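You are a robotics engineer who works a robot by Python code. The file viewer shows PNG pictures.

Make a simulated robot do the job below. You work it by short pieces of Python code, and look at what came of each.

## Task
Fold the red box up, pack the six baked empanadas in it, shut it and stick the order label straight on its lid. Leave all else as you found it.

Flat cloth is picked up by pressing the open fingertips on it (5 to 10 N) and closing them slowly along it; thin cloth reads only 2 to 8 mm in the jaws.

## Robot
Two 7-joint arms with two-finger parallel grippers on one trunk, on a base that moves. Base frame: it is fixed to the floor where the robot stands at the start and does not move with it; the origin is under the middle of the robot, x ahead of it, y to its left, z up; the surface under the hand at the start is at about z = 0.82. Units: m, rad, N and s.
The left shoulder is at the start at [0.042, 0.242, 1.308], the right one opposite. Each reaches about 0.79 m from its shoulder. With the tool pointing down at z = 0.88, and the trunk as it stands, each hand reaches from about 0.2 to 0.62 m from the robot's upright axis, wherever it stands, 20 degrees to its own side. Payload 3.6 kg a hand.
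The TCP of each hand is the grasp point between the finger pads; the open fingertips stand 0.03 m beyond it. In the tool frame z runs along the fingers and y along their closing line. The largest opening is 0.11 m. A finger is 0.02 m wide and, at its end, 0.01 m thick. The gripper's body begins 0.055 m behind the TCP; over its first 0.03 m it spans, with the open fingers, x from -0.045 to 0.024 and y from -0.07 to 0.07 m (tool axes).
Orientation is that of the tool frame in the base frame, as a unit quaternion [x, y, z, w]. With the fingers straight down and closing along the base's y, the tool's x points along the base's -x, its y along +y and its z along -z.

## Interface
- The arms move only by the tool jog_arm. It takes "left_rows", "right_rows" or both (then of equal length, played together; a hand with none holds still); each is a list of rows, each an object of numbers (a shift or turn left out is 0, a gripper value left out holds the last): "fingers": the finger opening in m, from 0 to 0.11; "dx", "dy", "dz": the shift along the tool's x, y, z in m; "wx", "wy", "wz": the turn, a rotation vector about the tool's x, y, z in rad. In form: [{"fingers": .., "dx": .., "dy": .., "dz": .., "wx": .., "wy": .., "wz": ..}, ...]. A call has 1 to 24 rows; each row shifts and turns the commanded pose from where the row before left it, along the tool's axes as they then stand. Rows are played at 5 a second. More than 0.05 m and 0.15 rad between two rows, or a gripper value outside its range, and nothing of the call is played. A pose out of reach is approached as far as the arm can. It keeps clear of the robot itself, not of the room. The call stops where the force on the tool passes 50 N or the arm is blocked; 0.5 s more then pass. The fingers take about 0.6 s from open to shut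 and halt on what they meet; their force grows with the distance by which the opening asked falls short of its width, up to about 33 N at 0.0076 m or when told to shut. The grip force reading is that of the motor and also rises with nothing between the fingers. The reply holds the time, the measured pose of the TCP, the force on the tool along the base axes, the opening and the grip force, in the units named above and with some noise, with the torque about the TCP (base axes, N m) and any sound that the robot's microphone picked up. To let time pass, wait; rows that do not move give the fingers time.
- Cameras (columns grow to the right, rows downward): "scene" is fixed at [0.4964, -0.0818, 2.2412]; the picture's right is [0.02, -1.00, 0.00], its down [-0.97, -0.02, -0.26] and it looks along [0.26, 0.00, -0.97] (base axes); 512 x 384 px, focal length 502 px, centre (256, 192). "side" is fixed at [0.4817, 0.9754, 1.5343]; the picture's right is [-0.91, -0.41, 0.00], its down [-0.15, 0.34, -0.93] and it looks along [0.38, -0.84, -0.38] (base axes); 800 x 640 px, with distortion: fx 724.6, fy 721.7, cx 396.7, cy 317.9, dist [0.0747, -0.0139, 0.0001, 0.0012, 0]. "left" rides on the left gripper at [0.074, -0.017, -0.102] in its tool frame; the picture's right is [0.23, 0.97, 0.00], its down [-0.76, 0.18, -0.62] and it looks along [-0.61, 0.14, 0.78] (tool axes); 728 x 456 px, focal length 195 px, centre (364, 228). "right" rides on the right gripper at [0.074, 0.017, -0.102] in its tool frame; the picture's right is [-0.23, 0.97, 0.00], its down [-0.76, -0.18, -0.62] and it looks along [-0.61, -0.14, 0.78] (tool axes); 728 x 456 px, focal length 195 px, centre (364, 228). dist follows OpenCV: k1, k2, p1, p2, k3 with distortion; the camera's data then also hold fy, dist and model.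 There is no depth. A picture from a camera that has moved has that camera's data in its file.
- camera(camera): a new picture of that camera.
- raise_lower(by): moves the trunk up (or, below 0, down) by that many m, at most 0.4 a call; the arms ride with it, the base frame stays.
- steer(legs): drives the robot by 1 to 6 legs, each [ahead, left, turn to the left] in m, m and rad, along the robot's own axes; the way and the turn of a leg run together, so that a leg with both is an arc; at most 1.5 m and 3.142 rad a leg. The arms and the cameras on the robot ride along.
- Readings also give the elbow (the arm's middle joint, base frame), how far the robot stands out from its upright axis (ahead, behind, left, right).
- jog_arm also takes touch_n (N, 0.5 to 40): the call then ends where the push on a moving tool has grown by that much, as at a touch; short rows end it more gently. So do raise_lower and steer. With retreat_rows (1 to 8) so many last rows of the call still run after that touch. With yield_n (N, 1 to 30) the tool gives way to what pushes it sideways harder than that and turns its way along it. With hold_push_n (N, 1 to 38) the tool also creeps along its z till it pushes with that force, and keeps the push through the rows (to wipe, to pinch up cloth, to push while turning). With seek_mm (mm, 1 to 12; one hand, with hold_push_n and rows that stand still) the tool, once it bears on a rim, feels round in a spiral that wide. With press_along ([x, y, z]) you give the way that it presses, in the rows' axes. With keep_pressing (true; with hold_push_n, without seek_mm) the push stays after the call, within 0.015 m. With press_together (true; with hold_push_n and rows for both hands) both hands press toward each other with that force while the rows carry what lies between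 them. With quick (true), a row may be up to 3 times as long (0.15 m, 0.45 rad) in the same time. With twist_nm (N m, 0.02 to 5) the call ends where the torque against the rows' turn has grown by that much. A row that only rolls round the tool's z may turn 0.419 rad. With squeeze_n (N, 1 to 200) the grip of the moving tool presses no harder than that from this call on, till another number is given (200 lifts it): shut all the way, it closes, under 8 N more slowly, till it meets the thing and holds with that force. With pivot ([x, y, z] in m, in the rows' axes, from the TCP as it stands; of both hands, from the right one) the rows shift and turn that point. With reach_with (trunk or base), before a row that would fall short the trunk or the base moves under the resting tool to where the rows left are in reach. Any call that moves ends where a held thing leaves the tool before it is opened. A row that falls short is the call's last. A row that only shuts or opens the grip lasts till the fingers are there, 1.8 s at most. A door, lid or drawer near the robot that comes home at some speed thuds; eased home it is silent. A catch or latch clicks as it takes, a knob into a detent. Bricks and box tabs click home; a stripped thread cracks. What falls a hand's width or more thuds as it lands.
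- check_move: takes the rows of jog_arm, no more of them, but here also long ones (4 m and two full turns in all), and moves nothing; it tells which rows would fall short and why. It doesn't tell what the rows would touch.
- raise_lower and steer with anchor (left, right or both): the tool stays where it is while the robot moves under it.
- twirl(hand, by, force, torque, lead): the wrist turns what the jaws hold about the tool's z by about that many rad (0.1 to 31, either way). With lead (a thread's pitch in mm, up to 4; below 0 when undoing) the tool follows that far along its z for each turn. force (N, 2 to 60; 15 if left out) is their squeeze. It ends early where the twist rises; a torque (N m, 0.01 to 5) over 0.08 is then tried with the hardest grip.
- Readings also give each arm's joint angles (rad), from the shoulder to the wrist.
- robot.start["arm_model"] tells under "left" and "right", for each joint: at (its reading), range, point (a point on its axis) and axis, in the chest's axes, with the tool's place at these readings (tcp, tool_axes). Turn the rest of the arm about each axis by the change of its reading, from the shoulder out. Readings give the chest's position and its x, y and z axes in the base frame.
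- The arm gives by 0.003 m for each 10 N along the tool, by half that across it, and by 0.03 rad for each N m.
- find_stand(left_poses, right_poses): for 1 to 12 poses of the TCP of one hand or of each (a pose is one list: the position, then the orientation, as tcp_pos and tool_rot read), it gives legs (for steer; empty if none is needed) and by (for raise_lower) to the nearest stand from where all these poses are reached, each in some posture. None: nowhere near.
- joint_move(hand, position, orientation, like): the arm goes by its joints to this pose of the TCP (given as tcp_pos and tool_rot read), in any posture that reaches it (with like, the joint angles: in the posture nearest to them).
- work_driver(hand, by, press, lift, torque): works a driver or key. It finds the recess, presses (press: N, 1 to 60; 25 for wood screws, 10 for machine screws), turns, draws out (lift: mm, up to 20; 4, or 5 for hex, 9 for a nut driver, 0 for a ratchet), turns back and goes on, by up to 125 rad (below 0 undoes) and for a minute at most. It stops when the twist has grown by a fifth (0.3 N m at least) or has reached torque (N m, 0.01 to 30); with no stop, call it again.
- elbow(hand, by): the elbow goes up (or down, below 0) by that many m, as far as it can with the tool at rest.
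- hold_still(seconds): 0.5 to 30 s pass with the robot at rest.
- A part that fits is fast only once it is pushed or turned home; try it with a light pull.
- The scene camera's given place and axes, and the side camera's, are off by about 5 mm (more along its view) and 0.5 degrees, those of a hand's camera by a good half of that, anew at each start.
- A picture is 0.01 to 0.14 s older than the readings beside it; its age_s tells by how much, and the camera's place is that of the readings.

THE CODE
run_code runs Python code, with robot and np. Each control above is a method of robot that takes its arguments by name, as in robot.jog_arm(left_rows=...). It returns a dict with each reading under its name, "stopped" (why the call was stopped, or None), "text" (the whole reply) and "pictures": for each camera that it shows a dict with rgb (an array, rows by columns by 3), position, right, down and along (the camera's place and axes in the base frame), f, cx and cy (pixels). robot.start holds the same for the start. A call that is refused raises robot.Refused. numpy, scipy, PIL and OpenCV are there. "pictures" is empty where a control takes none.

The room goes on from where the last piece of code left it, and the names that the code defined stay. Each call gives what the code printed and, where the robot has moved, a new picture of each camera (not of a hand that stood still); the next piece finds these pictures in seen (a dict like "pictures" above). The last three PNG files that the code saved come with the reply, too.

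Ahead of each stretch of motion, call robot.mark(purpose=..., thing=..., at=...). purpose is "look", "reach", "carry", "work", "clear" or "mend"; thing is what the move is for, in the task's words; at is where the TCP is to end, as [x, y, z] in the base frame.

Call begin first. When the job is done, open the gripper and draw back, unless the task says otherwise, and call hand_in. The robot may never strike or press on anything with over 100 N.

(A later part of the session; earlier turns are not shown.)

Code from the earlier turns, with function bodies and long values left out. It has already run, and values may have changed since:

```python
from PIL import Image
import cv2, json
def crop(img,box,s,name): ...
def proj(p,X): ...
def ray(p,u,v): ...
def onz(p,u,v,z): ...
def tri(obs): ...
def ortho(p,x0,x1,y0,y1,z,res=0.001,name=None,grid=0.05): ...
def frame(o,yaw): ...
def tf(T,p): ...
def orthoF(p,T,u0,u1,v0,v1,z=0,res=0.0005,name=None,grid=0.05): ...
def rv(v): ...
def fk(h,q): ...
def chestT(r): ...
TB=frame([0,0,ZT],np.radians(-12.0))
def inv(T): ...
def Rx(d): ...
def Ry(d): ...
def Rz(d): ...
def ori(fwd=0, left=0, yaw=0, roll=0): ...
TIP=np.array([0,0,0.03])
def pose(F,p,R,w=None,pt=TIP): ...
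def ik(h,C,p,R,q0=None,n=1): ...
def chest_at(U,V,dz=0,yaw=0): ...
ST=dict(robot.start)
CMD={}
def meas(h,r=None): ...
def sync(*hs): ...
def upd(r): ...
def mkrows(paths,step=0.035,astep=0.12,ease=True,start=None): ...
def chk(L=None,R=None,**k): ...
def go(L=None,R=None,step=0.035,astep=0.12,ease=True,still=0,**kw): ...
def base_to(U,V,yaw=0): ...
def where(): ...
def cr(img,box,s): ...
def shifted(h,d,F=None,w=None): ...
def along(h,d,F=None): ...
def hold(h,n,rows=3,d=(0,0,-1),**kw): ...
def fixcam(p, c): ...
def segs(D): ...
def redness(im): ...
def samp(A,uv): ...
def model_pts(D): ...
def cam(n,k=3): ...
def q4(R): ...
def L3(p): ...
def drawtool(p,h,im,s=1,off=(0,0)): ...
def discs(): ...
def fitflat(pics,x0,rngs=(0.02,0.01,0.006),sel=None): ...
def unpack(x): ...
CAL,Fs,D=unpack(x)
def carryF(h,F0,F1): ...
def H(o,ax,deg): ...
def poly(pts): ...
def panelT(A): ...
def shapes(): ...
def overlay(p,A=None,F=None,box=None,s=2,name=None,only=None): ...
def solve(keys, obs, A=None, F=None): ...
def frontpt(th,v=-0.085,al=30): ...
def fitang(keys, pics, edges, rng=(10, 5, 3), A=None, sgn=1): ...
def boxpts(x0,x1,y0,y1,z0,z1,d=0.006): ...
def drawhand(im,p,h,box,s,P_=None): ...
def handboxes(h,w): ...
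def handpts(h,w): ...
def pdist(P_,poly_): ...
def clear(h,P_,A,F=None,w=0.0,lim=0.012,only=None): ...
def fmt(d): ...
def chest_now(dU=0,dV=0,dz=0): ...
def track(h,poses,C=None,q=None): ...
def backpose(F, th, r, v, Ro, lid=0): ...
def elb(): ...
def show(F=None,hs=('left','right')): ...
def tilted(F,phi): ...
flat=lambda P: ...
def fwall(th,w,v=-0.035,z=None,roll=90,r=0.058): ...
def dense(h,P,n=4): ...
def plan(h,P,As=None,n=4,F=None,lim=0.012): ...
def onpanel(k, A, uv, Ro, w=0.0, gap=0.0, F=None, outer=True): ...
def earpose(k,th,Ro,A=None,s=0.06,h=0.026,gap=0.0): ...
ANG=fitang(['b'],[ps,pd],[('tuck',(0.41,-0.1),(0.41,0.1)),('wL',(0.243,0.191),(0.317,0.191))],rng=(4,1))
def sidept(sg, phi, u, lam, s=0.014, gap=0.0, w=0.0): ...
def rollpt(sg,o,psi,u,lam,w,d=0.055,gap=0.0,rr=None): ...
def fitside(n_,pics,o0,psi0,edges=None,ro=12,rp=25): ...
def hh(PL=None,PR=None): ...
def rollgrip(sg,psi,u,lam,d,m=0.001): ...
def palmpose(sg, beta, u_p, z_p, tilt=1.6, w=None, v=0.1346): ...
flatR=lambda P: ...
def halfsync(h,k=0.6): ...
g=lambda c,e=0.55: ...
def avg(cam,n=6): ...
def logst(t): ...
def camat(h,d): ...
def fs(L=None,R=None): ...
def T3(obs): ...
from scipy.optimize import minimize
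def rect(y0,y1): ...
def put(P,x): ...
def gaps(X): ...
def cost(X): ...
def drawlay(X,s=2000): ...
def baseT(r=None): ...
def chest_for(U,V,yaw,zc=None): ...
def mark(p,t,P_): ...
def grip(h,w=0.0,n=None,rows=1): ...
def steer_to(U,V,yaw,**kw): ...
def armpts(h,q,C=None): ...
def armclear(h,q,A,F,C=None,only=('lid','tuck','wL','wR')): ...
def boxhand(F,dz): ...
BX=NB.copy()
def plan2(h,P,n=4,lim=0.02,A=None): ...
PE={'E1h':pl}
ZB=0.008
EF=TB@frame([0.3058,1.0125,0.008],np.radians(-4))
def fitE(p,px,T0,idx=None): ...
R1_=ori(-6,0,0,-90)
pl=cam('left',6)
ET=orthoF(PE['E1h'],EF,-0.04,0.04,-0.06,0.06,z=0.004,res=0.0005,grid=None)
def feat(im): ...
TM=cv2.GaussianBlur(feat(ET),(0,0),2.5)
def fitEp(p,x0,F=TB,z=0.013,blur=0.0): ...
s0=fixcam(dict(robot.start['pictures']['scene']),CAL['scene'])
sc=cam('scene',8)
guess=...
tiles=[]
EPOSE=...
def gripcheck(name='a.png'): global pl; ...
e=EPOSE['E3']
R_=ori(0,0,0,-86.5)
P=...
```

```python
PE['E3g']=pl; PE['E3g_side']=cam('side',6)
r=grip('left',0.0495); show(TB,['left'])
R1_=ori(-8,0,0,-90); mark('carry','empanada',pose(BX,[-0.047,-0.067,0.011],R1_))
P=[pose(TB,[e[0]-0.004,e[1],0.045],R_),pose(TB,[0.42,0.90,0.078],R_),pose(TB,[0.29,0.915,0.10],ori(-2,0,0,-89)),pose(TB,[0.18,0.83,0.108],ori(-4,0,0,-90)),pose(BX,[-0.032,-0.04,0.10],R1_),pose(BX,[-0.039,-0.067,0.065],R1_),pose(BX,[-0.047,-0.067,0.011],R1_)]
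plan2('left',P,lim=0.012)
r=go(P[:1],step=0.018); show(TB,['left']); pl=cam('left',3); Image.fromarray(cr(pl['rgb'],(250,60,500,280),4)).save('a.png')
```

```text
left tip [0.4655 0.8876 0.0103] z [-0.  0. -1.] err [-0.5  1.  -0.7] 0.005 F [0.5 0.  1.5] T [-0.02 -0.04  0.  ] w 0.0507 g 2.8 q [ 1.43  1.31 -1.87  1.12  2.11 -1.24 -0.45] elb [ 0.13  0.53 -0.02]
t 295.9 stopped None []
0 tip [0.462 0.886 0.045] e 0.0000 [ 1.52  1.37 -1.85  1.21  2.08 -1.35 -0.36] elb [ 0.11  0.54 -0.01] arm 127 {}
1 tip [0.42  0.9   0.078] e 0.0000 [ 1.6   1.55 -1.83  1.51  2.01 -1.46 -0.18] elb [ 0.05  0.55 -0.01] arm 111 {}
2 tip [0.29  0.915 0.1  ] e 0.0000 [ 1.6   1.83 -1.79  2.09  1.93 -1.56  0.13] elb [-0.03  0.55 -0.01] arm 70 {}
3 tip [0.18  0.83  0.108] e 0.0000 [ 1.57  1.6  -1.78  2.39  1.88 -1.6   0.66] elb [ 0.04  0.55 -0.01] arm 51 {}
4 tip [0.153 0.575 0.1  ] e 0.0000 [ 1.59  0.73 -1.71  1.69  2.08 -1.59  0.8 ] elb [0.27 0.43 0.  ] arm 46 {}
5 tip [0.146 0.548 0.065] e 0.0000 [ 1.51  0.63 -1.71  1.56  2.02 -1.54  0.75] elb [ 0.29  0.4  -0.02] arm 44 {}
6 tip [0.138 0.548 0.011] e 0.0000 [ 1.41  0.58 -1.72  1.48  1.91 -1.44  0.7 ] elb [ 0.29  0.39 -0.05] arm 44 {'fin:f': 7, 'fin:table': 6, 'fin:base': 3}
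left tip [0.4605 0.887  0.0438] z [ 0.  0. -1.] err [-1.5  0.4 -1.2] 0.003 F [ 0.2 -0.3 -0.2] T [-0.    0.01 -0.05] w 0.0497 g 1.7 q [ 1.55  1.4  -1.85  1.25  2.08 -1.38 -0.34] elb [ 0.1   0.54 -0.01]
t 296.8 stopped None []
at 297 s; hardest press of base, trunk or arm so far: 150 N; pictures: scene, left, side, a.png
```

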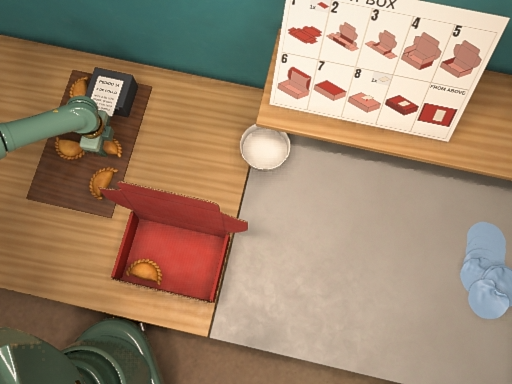

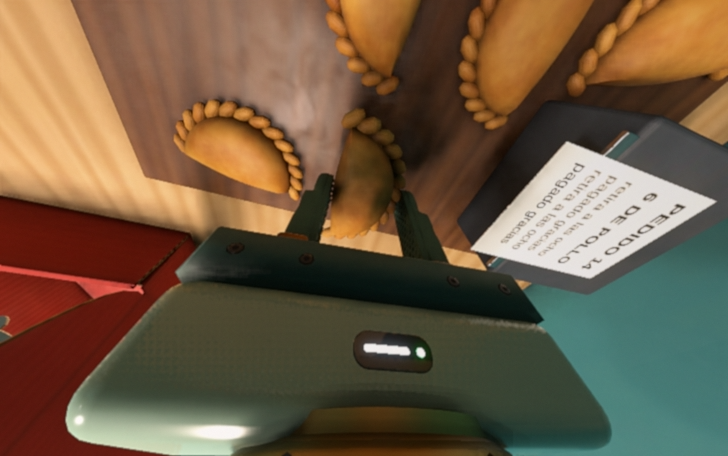

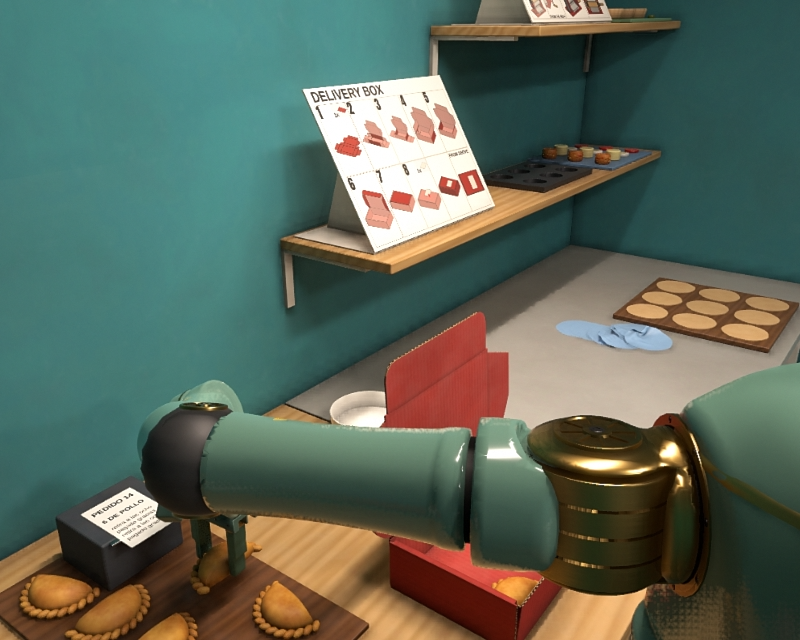

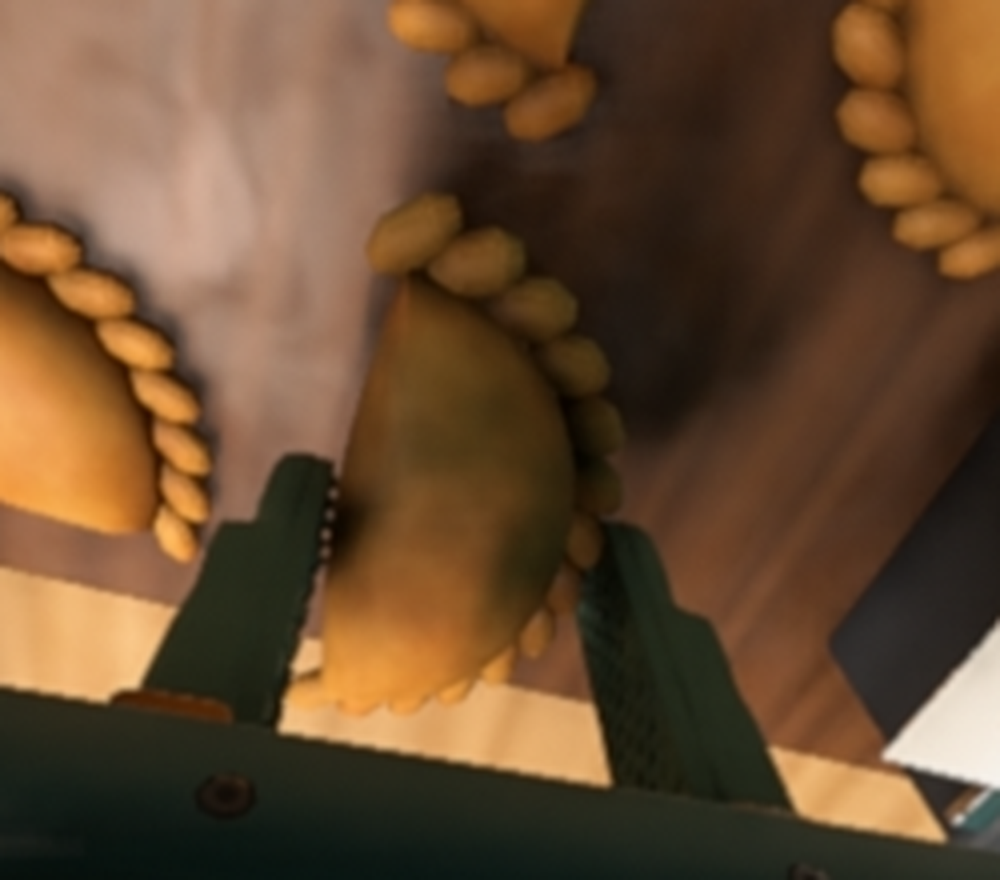

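```python
PE['E3up']=cam('left',6)
P[1]=(P[1][0],P[1][1],0.0462)
r=go(P[1:],step=[0.03,0.04,0.04,0.04,0.025,0.017]); show(BX,['left'])
if not r['stopped']:
    mark('clear','empanada',pose(BX,[-0.032,-0.05,0.09],R1_))
    r=grip('left',0.059); show(BX,['left'])
    r=go([pose(BX,[-0.043,-0.067,0.037],R1_),pose(BX,[-0.03,-0.05,0.09],ori(-4,0,0,-86))],step=[0.02,0.03]); show(BX,['left'])
pl=cam('left',6); orthoF(pl,BX,-0.11,0.11,-0.14,0.15,z=0.007,res=0.00025,name='a.png',grid=0.02)
```

```text
left tip [-0.0489 -0.0643  0.0128] z [-0.14 -0.   -0.99] err [-2.   2.7  1.8] 0.003 F [-0.1 -0.7  0.1] T [0.   0.04 0.03] w 0.0464 g 3.3 q [ 1.41  0.6  -1.68  1.53  1.91 -1.48  0.74] elb [ 0.29  0.39 -0.05]
t 301.5 stopped None []
left tip [-0.0488 -0.0641  0.0129] z [-0.14 -0.   -0.99] err [-1.9  2.9  1.9] 0.003 F [-0.1  0.8 -0.4] T [ 0.04 -0.01 -0.05] w 0.0594 g 0.1 q [ 1.41  0.61 -1.68  1.53  1.91 -1.48  0.74] elb [ 0.29  0.39 -0.05]
t 302.2 stopped None []
left tip [-0.0291 -0.0499  0.0915] z [-0.07 -0.   -1.  ] err [0.8 0.2 1.5] 0.004 F [-0.2  0.2  0.2] T [ 0.   -0.01  0.04] w 0.0594 g 0.1 q [ 1.59  0.7  -1.7   1.7   2.01 -1.63  0.95] elb [0.28 0.42 0.  ]
t 303.6 stopped None []
at 304 s; hardest press of base, trunk or arm so far: 150 N; pictures: scene, left, side, a.png
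```

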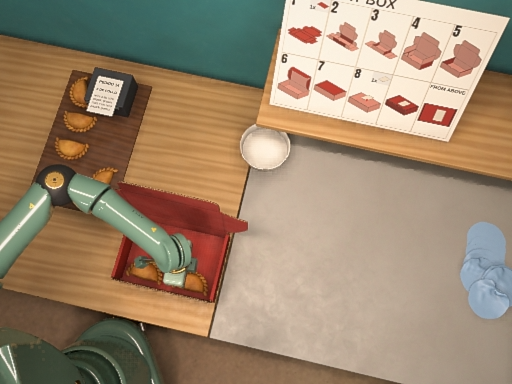

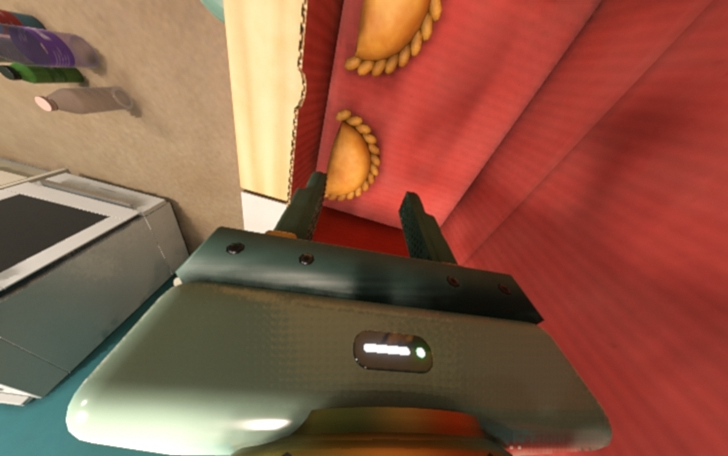

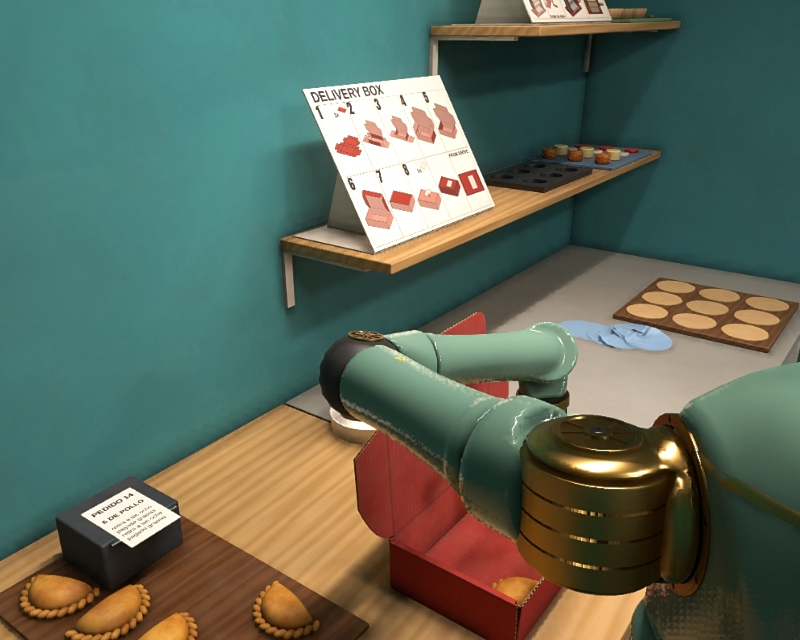

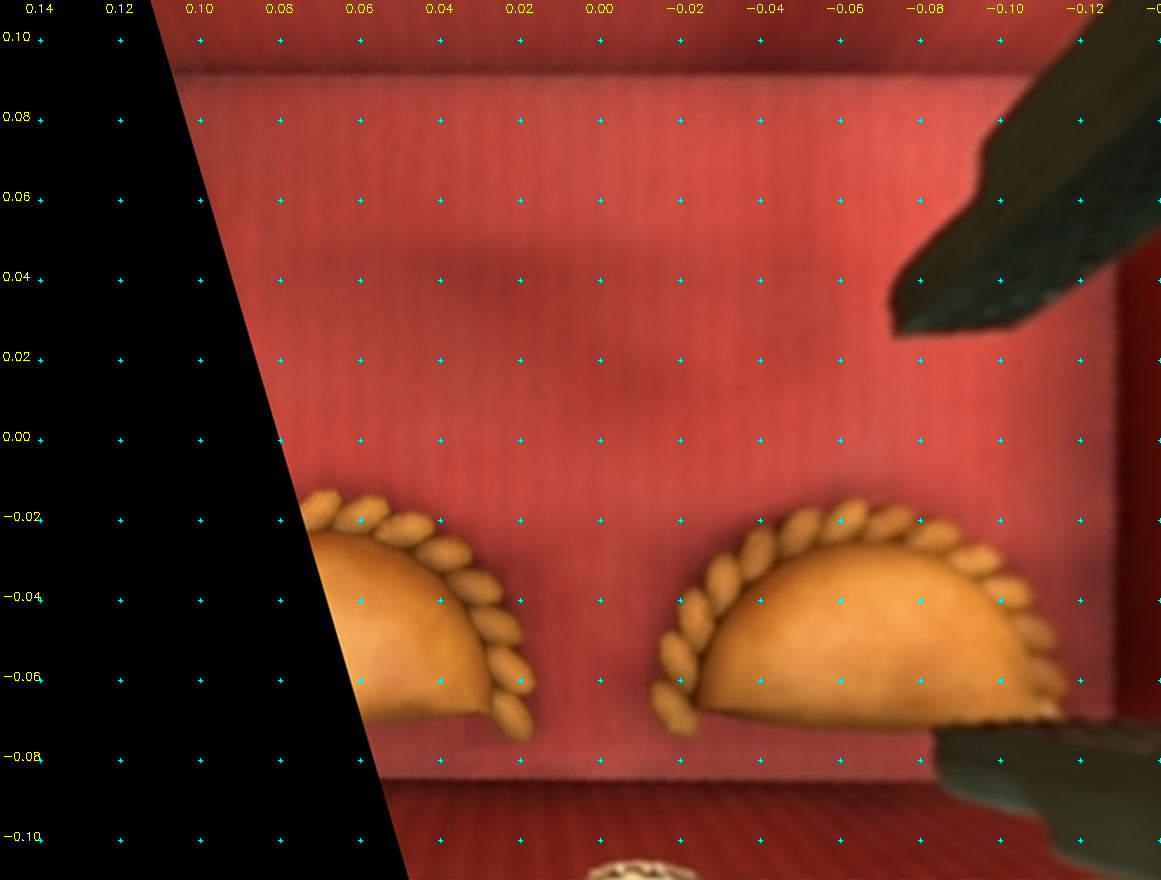

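```python
BX=BX@frame([0.002,-0.0005,0],0)
e=EPOSE['E2']; R_=ori(0,0,0,e[2]-90)
P=[pose(TB,[0.165,0.72,0.108],ori(0,0,0,-62),0.076),pose(TB,[0.21,0.87,0.10],ori(0,0,0,-36)),pose(TB,[0.33,0.897,0.066],ori(0,0,0,-15)),pose(TB,[e[0],e[1],0.043],R_),pose(TB,[e[0],e[1],ZB+0.003],R_)]
plan2('left',P)
mark('reach','empanada',P[-1])
r=go(P,step=[0.04,0.045,0.04,0.022,0.016]); show(TB,['left']); gripcheck()
```

```text
0 tip [0.165 0.72  0.108] e 0.0000 [ 1.68  1.18 -1.81  2.26  1.91 -1.65  1.46] elb [0.17 0.52 0.01] arm 53 {}
1 tip [0.21 0.87 0.1 ] e 0.0000 [ 1.66  1.77 -1.85  2.4   1.82 -1.62  1.46] elb [-0.01  0.55 -0.01] arm 68 {}
2 tip [0.33  0.897 0.066] e 0.0000 [ 1.67  1.71 -1.91  1.93  1.86 -1.46  1.35] elb [ 0.    0.55 -0.01] arm 43 {}
3 tip [0.357 0.882 0.043] e 0.0000 [ 1.64  1.6  -1.95  1.78  1.86 -1.36  1.33] elb [ 0.04  0.55 -0.01] arm 52 {}
4 tip [0.357 0.882 0.011] e 0.0000 [ 1.59  1.55 -2.01  1.72  1.81 -1.22  1.29] elb [ 0.05  0.55 -0.01] arm 53 {'fin:table': 11}
left tip [0.3567 0.8838 0.012 ] z [ 0.  0. -1.] err [-0.6  1.4  1. ] 0.006 F [ 0.2 -0.1 -0.1] T [-0.02 -0.02  0.01] w 0.0764 g 0.0 q [ 1.51  1.56 -1.92  1.73  1.81 -1.23  1.3 ] elb [ 0.05  0.55 -0.01]
t 307.2 stopped None []
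at 307 s; hardest press of base, trunk or arm so far: 150 N; pictures: scene, left, side, a.png
```

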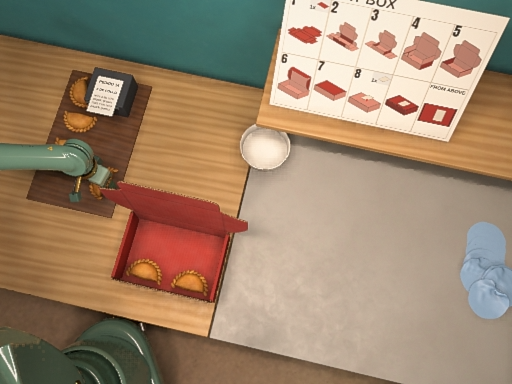

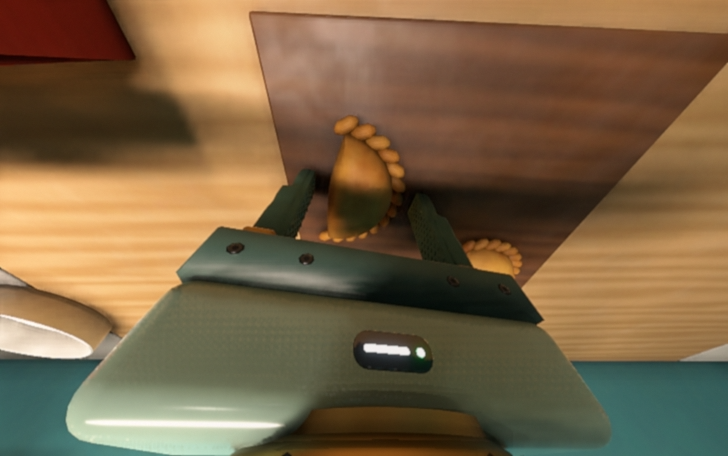

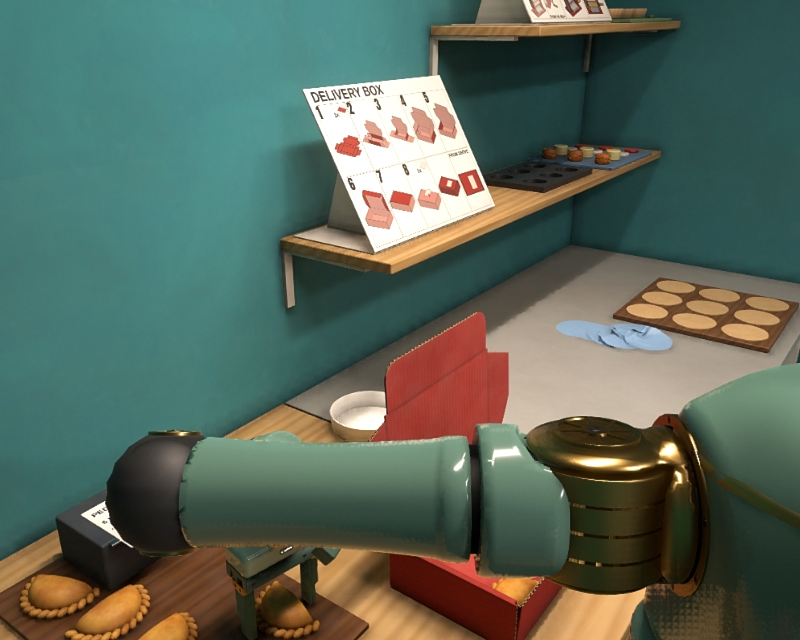

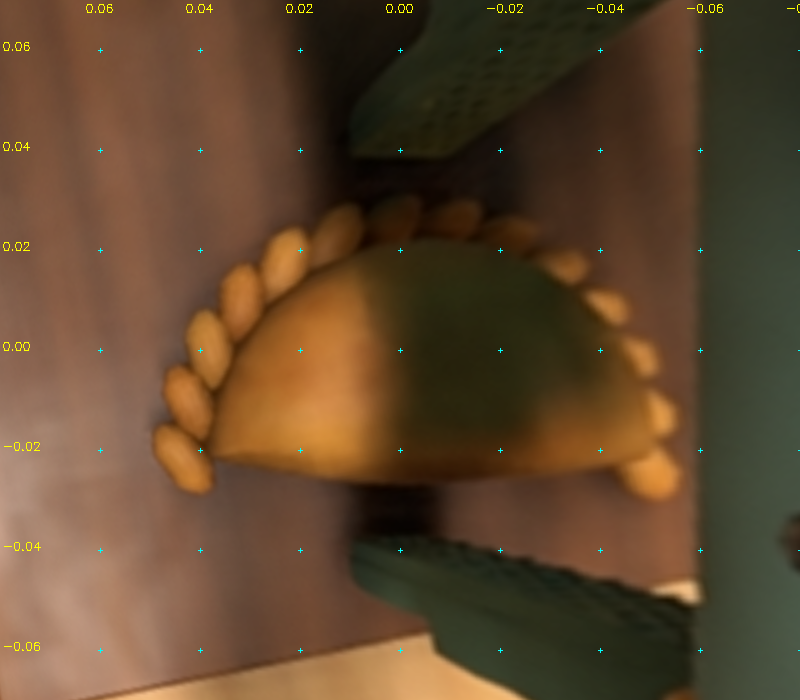

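```python
def grasp(w=0.0468,dz=0.0):
    p_,Rm=CMD['left']; row={'fingers':float(w)}
    if dz: d=Rm.T@np.array([0,0,dz]); row.update(dx=float(d[0]),dy=float(d[1]),dz=float(d[2])); CMD['left']=(p_+np.array([0,0,dz]),Rm)
    r=upd(robot.jog_arm(left_rows=[row]+([{'dx':0.0}]*5 if dz else []))); show(TB,['left']); return r
r=grasp(dz=-0.0015)
R1_=ori(0,-11); tgt=[0.029,-0.0885,0.0125]
P=[pose(TB,[e[0]-0.003,e[1]+0.002,0.04],R_),pose(TB,[0.31,0.905,0.08],ori(0,0,0,-10)),pose(TB,[0.195,0.865,0.105],ori(0,-2,0,-8)),pose(TB,[0.185,0.72,0.108],ori(0,-6,0,-4)),pose(BX,[0.022,-0.055,0.095],R1_),pose(BX,[0.029,-0.079,0.06],R1_),pose(BX,tgt,R1_)]
plan2('left',P,lim=0.015)
```

```text
left tip [0.3582 0.8822 0.0111] z [ 0.  0. -1.] err [ 0.8 -0.1  1.6] 0.005 F [0.6 0.2 0.7] T [ 0.06 -0.03 -0.03] w 0.0525 g 5.8 q [ 1.5   1.55 -1.92  1.73  1.81 -1.22  1.29] elb [ 0.05  0.55 -0.01]
t 309.0 stopped None []
0 tip [0.354 0.884 0.04 ] e 0.0001 [ 1.55  1.6  -1.87  1.78  1.85 -1.34  1.33] elb [ 0.04  0.55 -0.01] arm 53 {}
1 tip [0.31  0.905 0.08 ] e 0.0000 [ 1.58  1.77 -1.8   2.03  1.87 -1.49  1.49] elb [-0.01  0.55 -0.01] arm 52 {}
2 tip [0.195 0.865 0.105] e 0.0000 [ 1.56  1.78 -1.76  2.46  1.79 -1.57  1.98] elb [-0.02  0.55 -0.  ] arm 53 {}
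3 tip [0.185 0.72  0.108] e 0.0000 [ 1.6   1.28 -1.72  2.26  1.81 -1.56  2.35] elb [ 0.14  0.53 -0.  ] arm 73 {}
4 tip [0.209 0.56  0.095] e 0.0000 [ 1.56  0.84 -1.66  1.74  1.81 -1.44  2.3 ] elb [ 0.25  0.45 -0.  ] arm 34 {}
5 tip [0.216 0.536 0.06 ] e 0.0000 [ 1.49  0.75 -1.66  1.59  1.76 -1.37  2.22] elb [ 0.27  0.43 -0.02] arm 27 {'fin:iR': 14}
6 tip [0.216 0.526 0.012] e 0.0000 [ 1.4   0.68 -1.67  1.47  1.68 -1.28  2.15] elb [ 0.28  0.42 -0.05] arm 27 {'fin:rR': 8, 'fin:iR': 3, 'fin:ebR': 10, 'fin:base': 3, 'fin:oR': 13, 'fin:table': 6}
at 309 s; hardest press of base, trunk or arm so far: 150 N; pictures: scene, left, side
```

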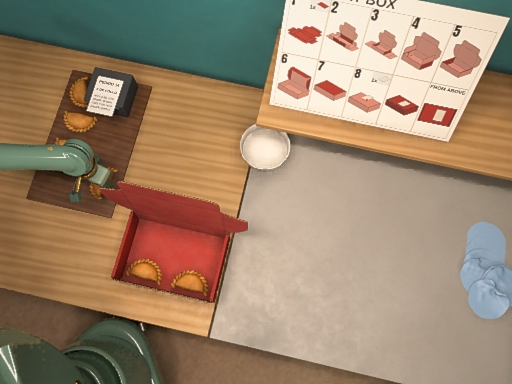

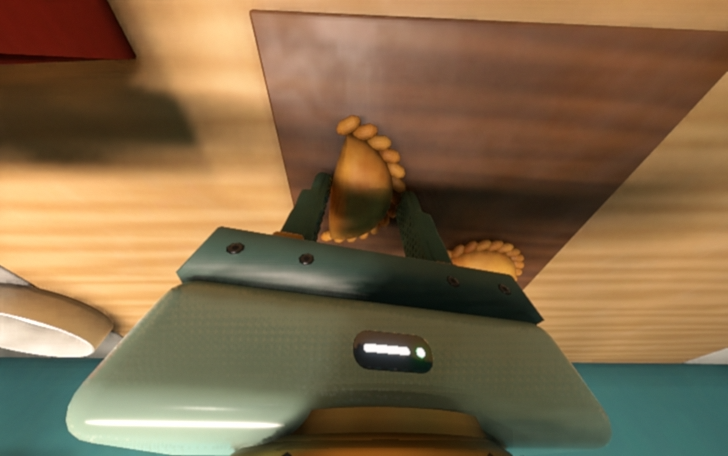

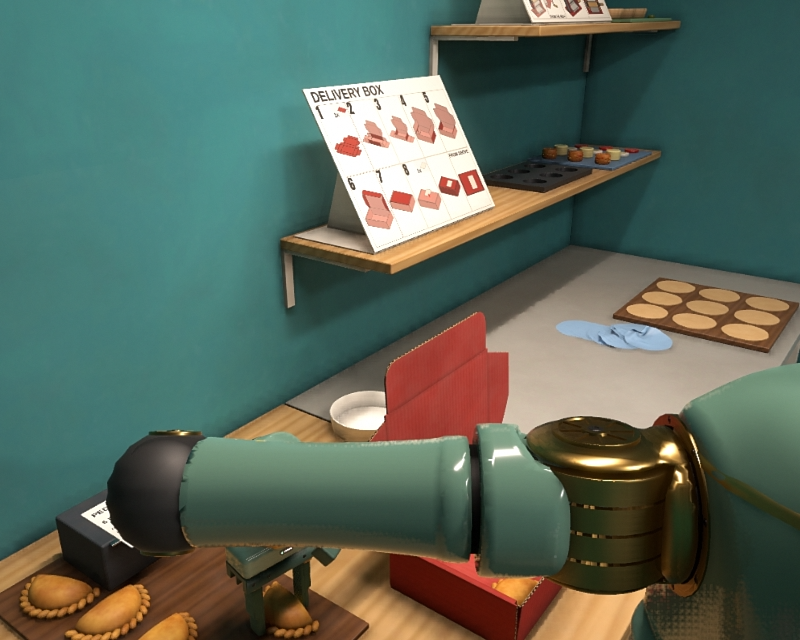

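```python
mark('carry','empanada',P[-1])
r=go(P,step=[0.018,0.03,0.04,0.04,0.04,0.025,0.017]); show(BX,['left'])
pl=cam('left',4); orthoF(pl,BX,-0.11,0.11,-0.15,0.05,z=0.012,res=0.00025,name='a.png',grid=0.02)
```

```text
left tip [0.1285 0.2895 0.0784] z [ 0.01 -0.01 -1.  ] err [0. 0. 0.] 0.0 F [-0.3  0.8 -0.5] T [-0.05 -0.02  0.  ] w 0.0471 g 2.6 q [ 1.68  1.77 -1.89  2.01  1.86 -1.5   1.47] elb [-0.01  0.55 -0.01]
t 310.6 stopped stopped in row 6 (left hand): the held thing left the tool; the commanded pose is now the measured one ['stopped in row 6 (left hand): the held thing left the tool; the commanded pose is now the measured one']
at 311 s; hardest press of base, trunk or arm so far: 150 N; pictures: scene, left, side, a.png
```

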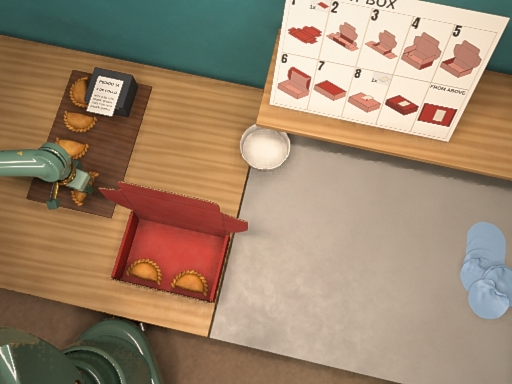

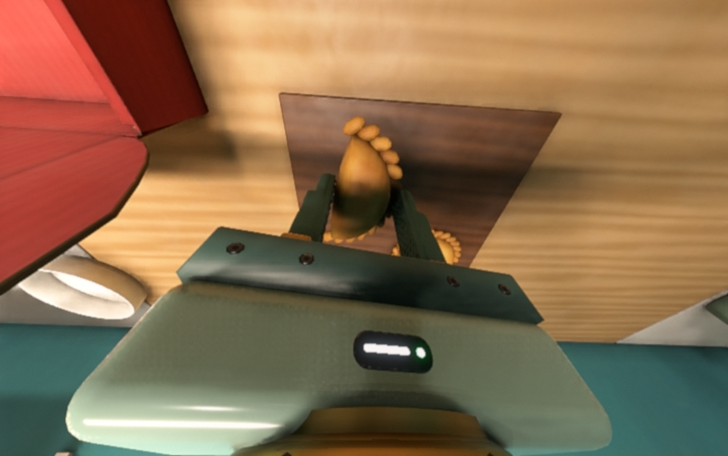

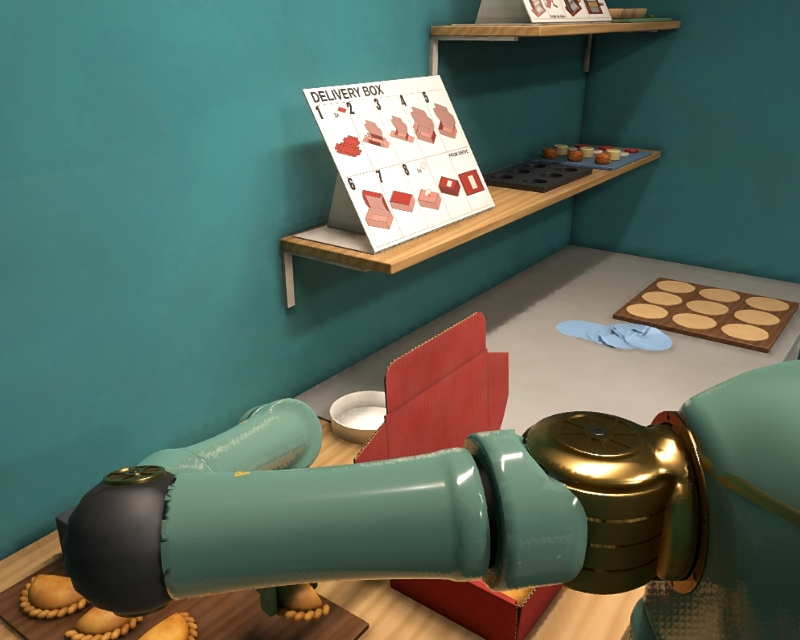

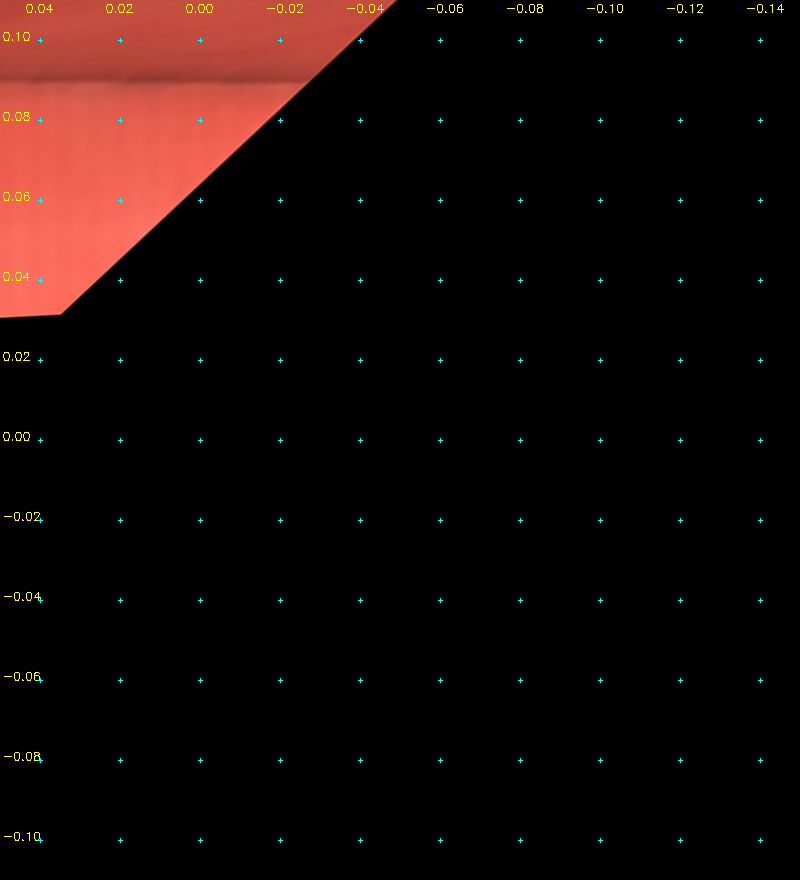

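```python
PE['wingL']=pl
r=go(P[2:],step=[0.04,0.04,0.04,0.025,0.017]); show(BX,['left'])
pl=cam('left',4); orthoF(pl,BX,-0.11,0.11,-0.15,0.05,z=0.012,res=0.00025,name='a.png',grid=0.02)
```

```text
left tip [ 0.0291 -0.0901  0.0128] z [-0.   -0.19 -0.98] err [ 0.2 -1.7  0.4] 0.004 F [ 0.7 -0.5 -1. ] T [-0.04 -0.01 -0.03] w 0.0471 g 2.5 q [ 1.45  0.67 -1.75  1.46  1.7  -1.23  2.14] elb [ 0.28  0.41 -0.04]
t 314.5 stopped None []
at 314 s; hardest press of base, trunk or arm so far: 150 N; pictures: scene, left, side, a.png
```

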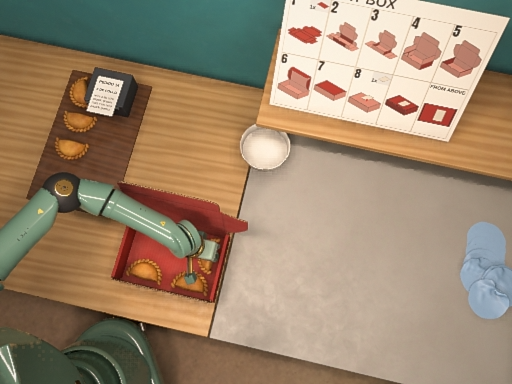

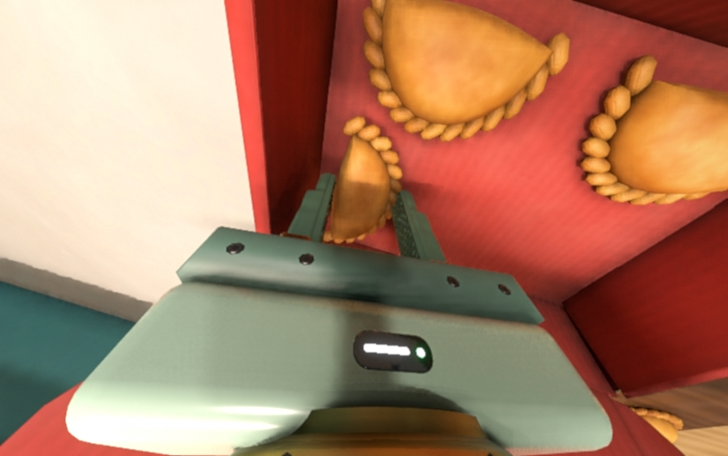

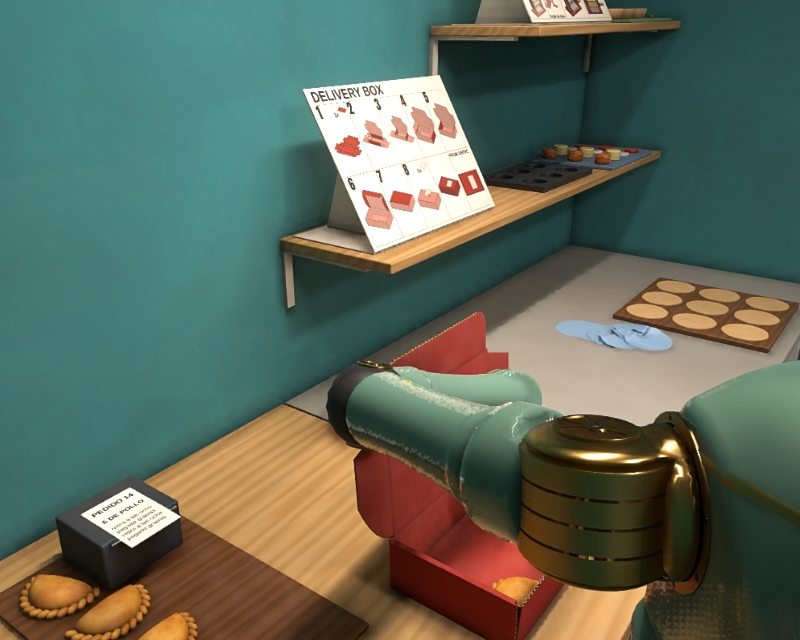

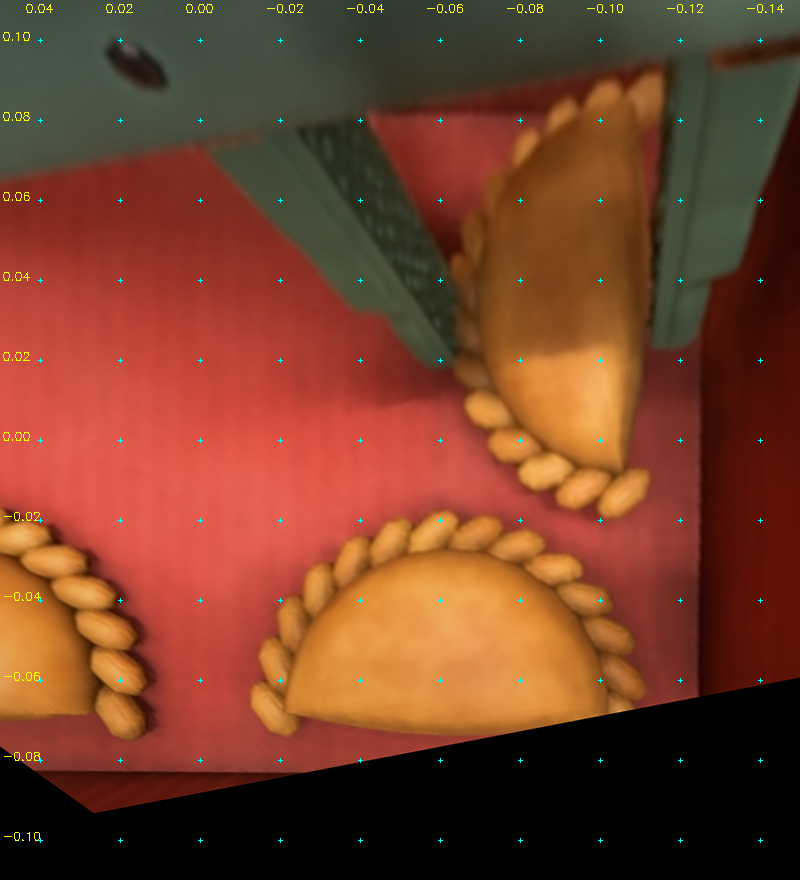

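```python
mark('clear','empanada',pose(BX,[0.02,-0.06,0.095],R1_))
r=grip('left',0.059)
e=EPOSE['E4']; R_=ori(0,0,0,e[2]-270)
P=[pose(BX,[0.029,-0.083,0.04],R1_),pose(BX,[0.015,-0.045,0.095],ori(0,-8,0,-5)),pose(TB,[0.175,0.74,0.11],ori(0,-3,0,-30),0.076),pose(TB,[0.24,0.91,0.095],ori(0,0,0,-62)),pose(TB,[0.405,0.992,0.066],ori(0,0,0,-87)),pose(TB,[e[0],e[1],0.043],R_),pose(TB,[e[0],e[1],ZB+0.0025],R_)]
plan2('left',P,lim=0.015)
r=go(P[:1],step=0.018); mark('reach','empanada',P[-1])
r=go(P[1:],step=[0.035,0.045,0.045,0.04,0.022,0.016]); show(TB,['left']); gripcheck(); PE['E4g']=pl
sc=cam('scene',6); orthoF(sc,BX,-0.11,0.11,-0.15,0.15,z=0.007,res=0.0003,name='b.png',grid=0.02)
```

```text
0 tip [0.216 0.532 0.04 ] e 0.0001 [ 1.5   0.72 -1.74  1.53  1.74 -1.28  2.18] elb [ 0.27  0.42 -0.02] arm 28 {'fin:table': 12, 'fin:base': 9, 'fin:ebR': 8, 'fin:oR': 11, 'fin:rR': 5, 'fin:iR': 1}
1 tip [0.202 0.57  0.095] e 0.0000 [ 1.63  0.82 -1.76  1.75  1.85 -1.44  2.23] elb [0.25 0.45 0.01] arm 29 {'fin:iR': 14}
2 tip [0.175 0.74  0.11 ] e 0.0000 [ 1.67  1.29 -1.81  2.31  1.84 -1.59  1.93] elb [0.13 0.53 0.  ] arm 47 {}
3 tip [0.24  0.91  0.095] e 0.0000 [ 1.63  1.89 -1.85  2.31  1.82 -1.57  0.78] elb [-0.05  0.55 -0.01] arm 59 {}
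4 tip [0.405 0.992 0.066] e 0.0001 [ 1.74  1.79 -1.97  1.58  1.97 -1.45 -0.35] elb [-0.02  0.55 -0.02] arm 86 {}
5 tip [0.431 0.997 0.043] e 0.0000 [ 1.73  1.69 -2.06  1.41  2.02 -1.33 -0.53] elb [ 0.01  0.55 -0.02] arm 176 {}
6 tip [0.431 0.997 0.01 ] e 0.0000 [ 1.69  1.63 -2.15  1.35  2.04 -1.18 -0.61] elb [ 0.03  0.55 -0.01] arm 189 {'fin:table': 10}
left tip [0.4298 0.9979 0.0095] z [-0.  0. -1.] err [-1.2  0.9 -1. ] 0.006 F [0.  0.  0.4] T [-0.02 -0.01  0.03] w 0.0762 g 0.1 q [ 1.66  1.64 -2.11  1.36  2.03 -1.18 -0.59] elb [ 0.02  0.56 -0.01]
t 320.7 stopped None []
at 321 s; hardest press of base, trunk or arm so far: 150 N; pictures: scene, left, side, a.png, b.png
```

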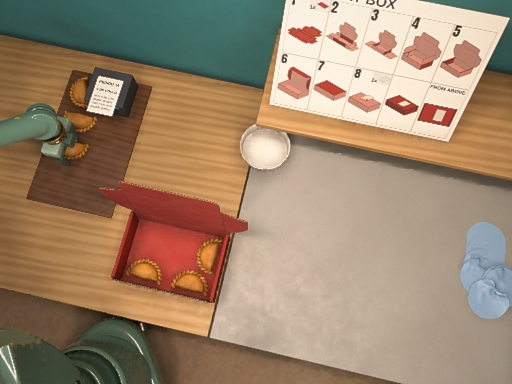

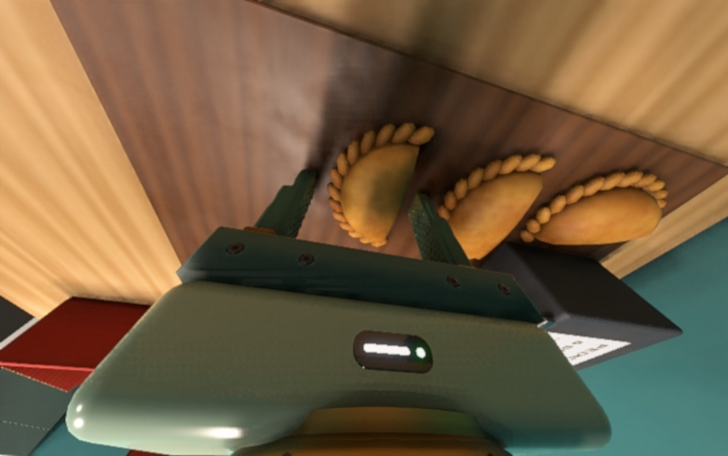

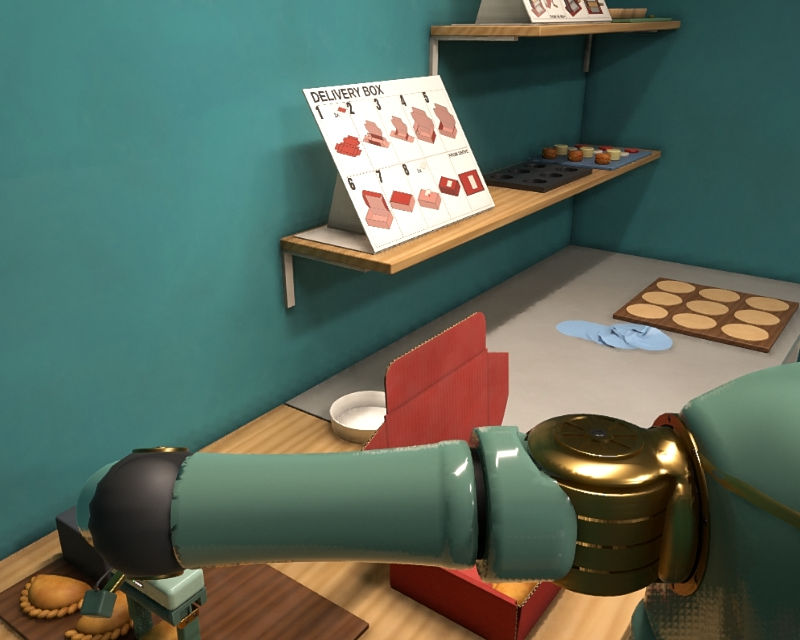

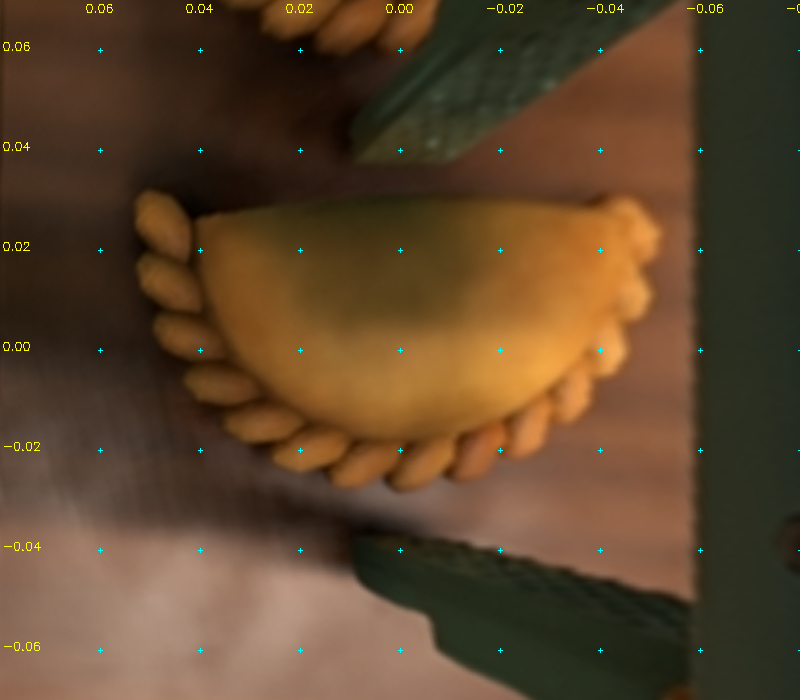

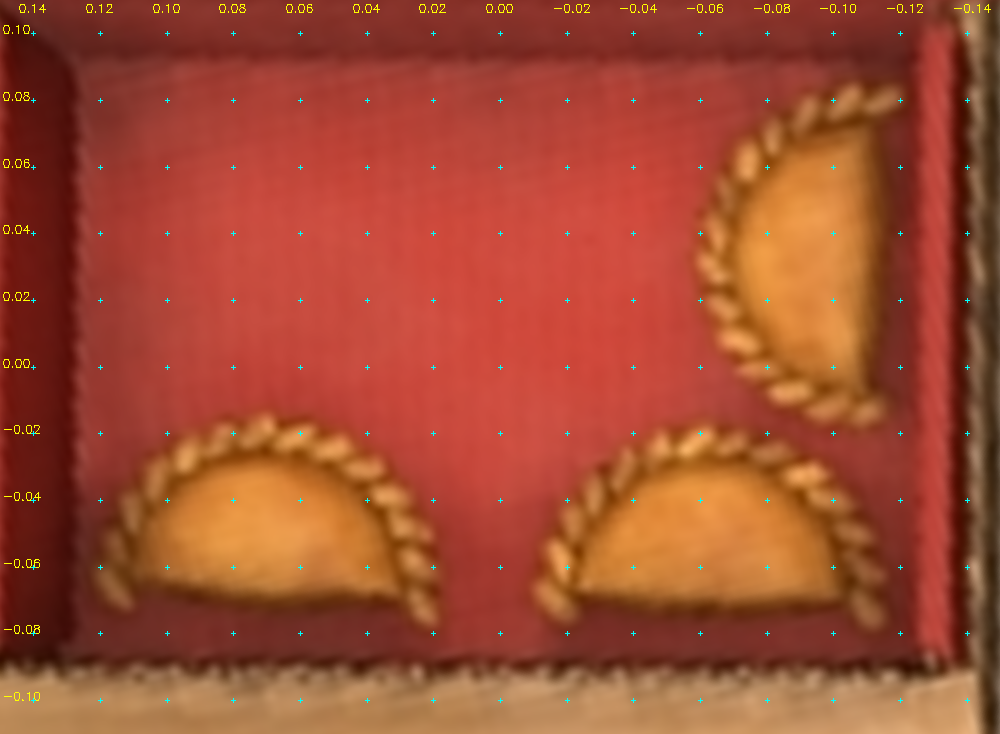

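```python
r=grip('left',0.0468); show(TB,['left'])
R1_=ori(0,11); tgt=[0.034,0.0875,0.012]
P=[pose(TB,[e[0]-0.003,e[1],0.042],R_),pose(TB,[0.37,0.975,0.08],ori(0,0,0,-76)),pose(TB,[0.225,0.885,0.105],ori(0,3,0,-40)),pose(BX,[0.015,0.105,0.108],ori(0,8,0,-9)),pose(BX,[0.031,0.074,0.08],R1_),pose(BX,[0.034,0.08,0.05],R1_),pose(BX,tgt,R1_)]
plan2('left',P,lim=0.015)
def carry(P,step):
    r=go(P,step=step)
    if r['stopped'] and 'held thing' in r['stopped'] and ST['left_gripper_force']>1.5:
        print('(false alarm, still held)',ST['left_width'],ST['left_gripper_force']); p_=CMD['left'][0]
        d=[np.linalg.norm(x[0]-p_) for x in P]; i=int(np.argmin(d)); i=i+1 if (i+1<len(P) and (d[i]<0.02 or (P[i+1][0]-P[i][0])@(p_-P[i][0])>0)) else i
        r=go(P[i:],step=step[i:])
    return r
mark('carry','empanada',P[-1])
r=carry(P,[0.018,0.035,0.04,0.04,0.025,0.02,0.016]); show(BX,['left'])
pl=cam('left',4); orthoF(pl,BX,-0.11,0.11,-0.05,0.15,z=0.012,res=0.00025,name='a.png',grid=0.02)
```

```text
left tip [0.4306 0.9969 0.0102] z [-0. -0. -1.] err [-0.3 -0.  -0.3] 0.003 F [-1.1 -0.4  1.9] T [-0.    0.01 -0.01] w 0.0508 g 7.3 q [ 1.65  1.64 -2.11  1.36  2.04 -1.18 -0.6 ] elb [ 0.02  0.56 -0.02]
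t 322.8 stopped None []
0 tip [0.428 0.997 0.042] e 0.0000 [ 1.7   1.7  -2.02  1.43  2.01 -1.33 -0.52] elb [ 0.01  0.55 -0.01] arm 187 {}
1 tip [0.37  0.975 0.08 ] e 0.0000 [ 1.69  1.85 -1.88  1.78  1.94 -1.51 -0.  ] elb [-0.04  0.55 -0.02] arm 141 {}
2 tip [0.225 0.885 0.105] e 0.0001 [ 1.56  1.78 -1.75  2.36  1.88 -1.67  1.36] elb [-0.02  0.55 -0.  ] arm 66 {}
3 tip [0.202 0.72  0.108] e 0.0000 [ 1.61  1.12 -1.71  2.07  2.07 -1.86  2.34] elb [0.18 0.51 0.  ] arm 50 {}
4 tip [0.218 0.688 0.08 ] e 0.0000 [ 1.57  0.97 -1.74  1.86  2.06 -1.84  2.43] elb [ 0.22  0.48 -0.  ] arm 30 {}
5 tip [0.221 0.694 0.05 ] e 0.0001 [ 1.5   0.98 -1.74  1.83  1.97 -1.77  2.39] elb [ 0.22  0.48 -0.02] arm 27 {'fin:iL': 12, 'fin:rL': 15}
6 tip [0.221 0.702 0.012] e 0.0000 [ 1.41  0.97 -1.75  1.79  1.87 -1.68  2.34] elb [ 0.22  0.48 -0.04] arm 25 {'fin:rL': 10, 'fin:iL': 5, 'fin:table': 5, 'fin:base': 3, 'fin:ebL': 12, 'fin:oL': 14}
left tip [0.034  0.0851 0.0127] z [-0.    0.19 -0.98] err [ 0.1 -2.4  0.7] 0.005 F [-0.2 -0.1  0.3] T [-0.03  0.    0.03] w 0.0476 g 3.1 q [ 1.45  0.96 -1.8   1.79  1.88 -1.64  2.33] elb [ 0.22  0.48 -0.03]
t 327.4 stopped None []
at 327 s; hardest press of base, trunk or arm so far: 150 N; pictures: scene, left, side, a.png
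```

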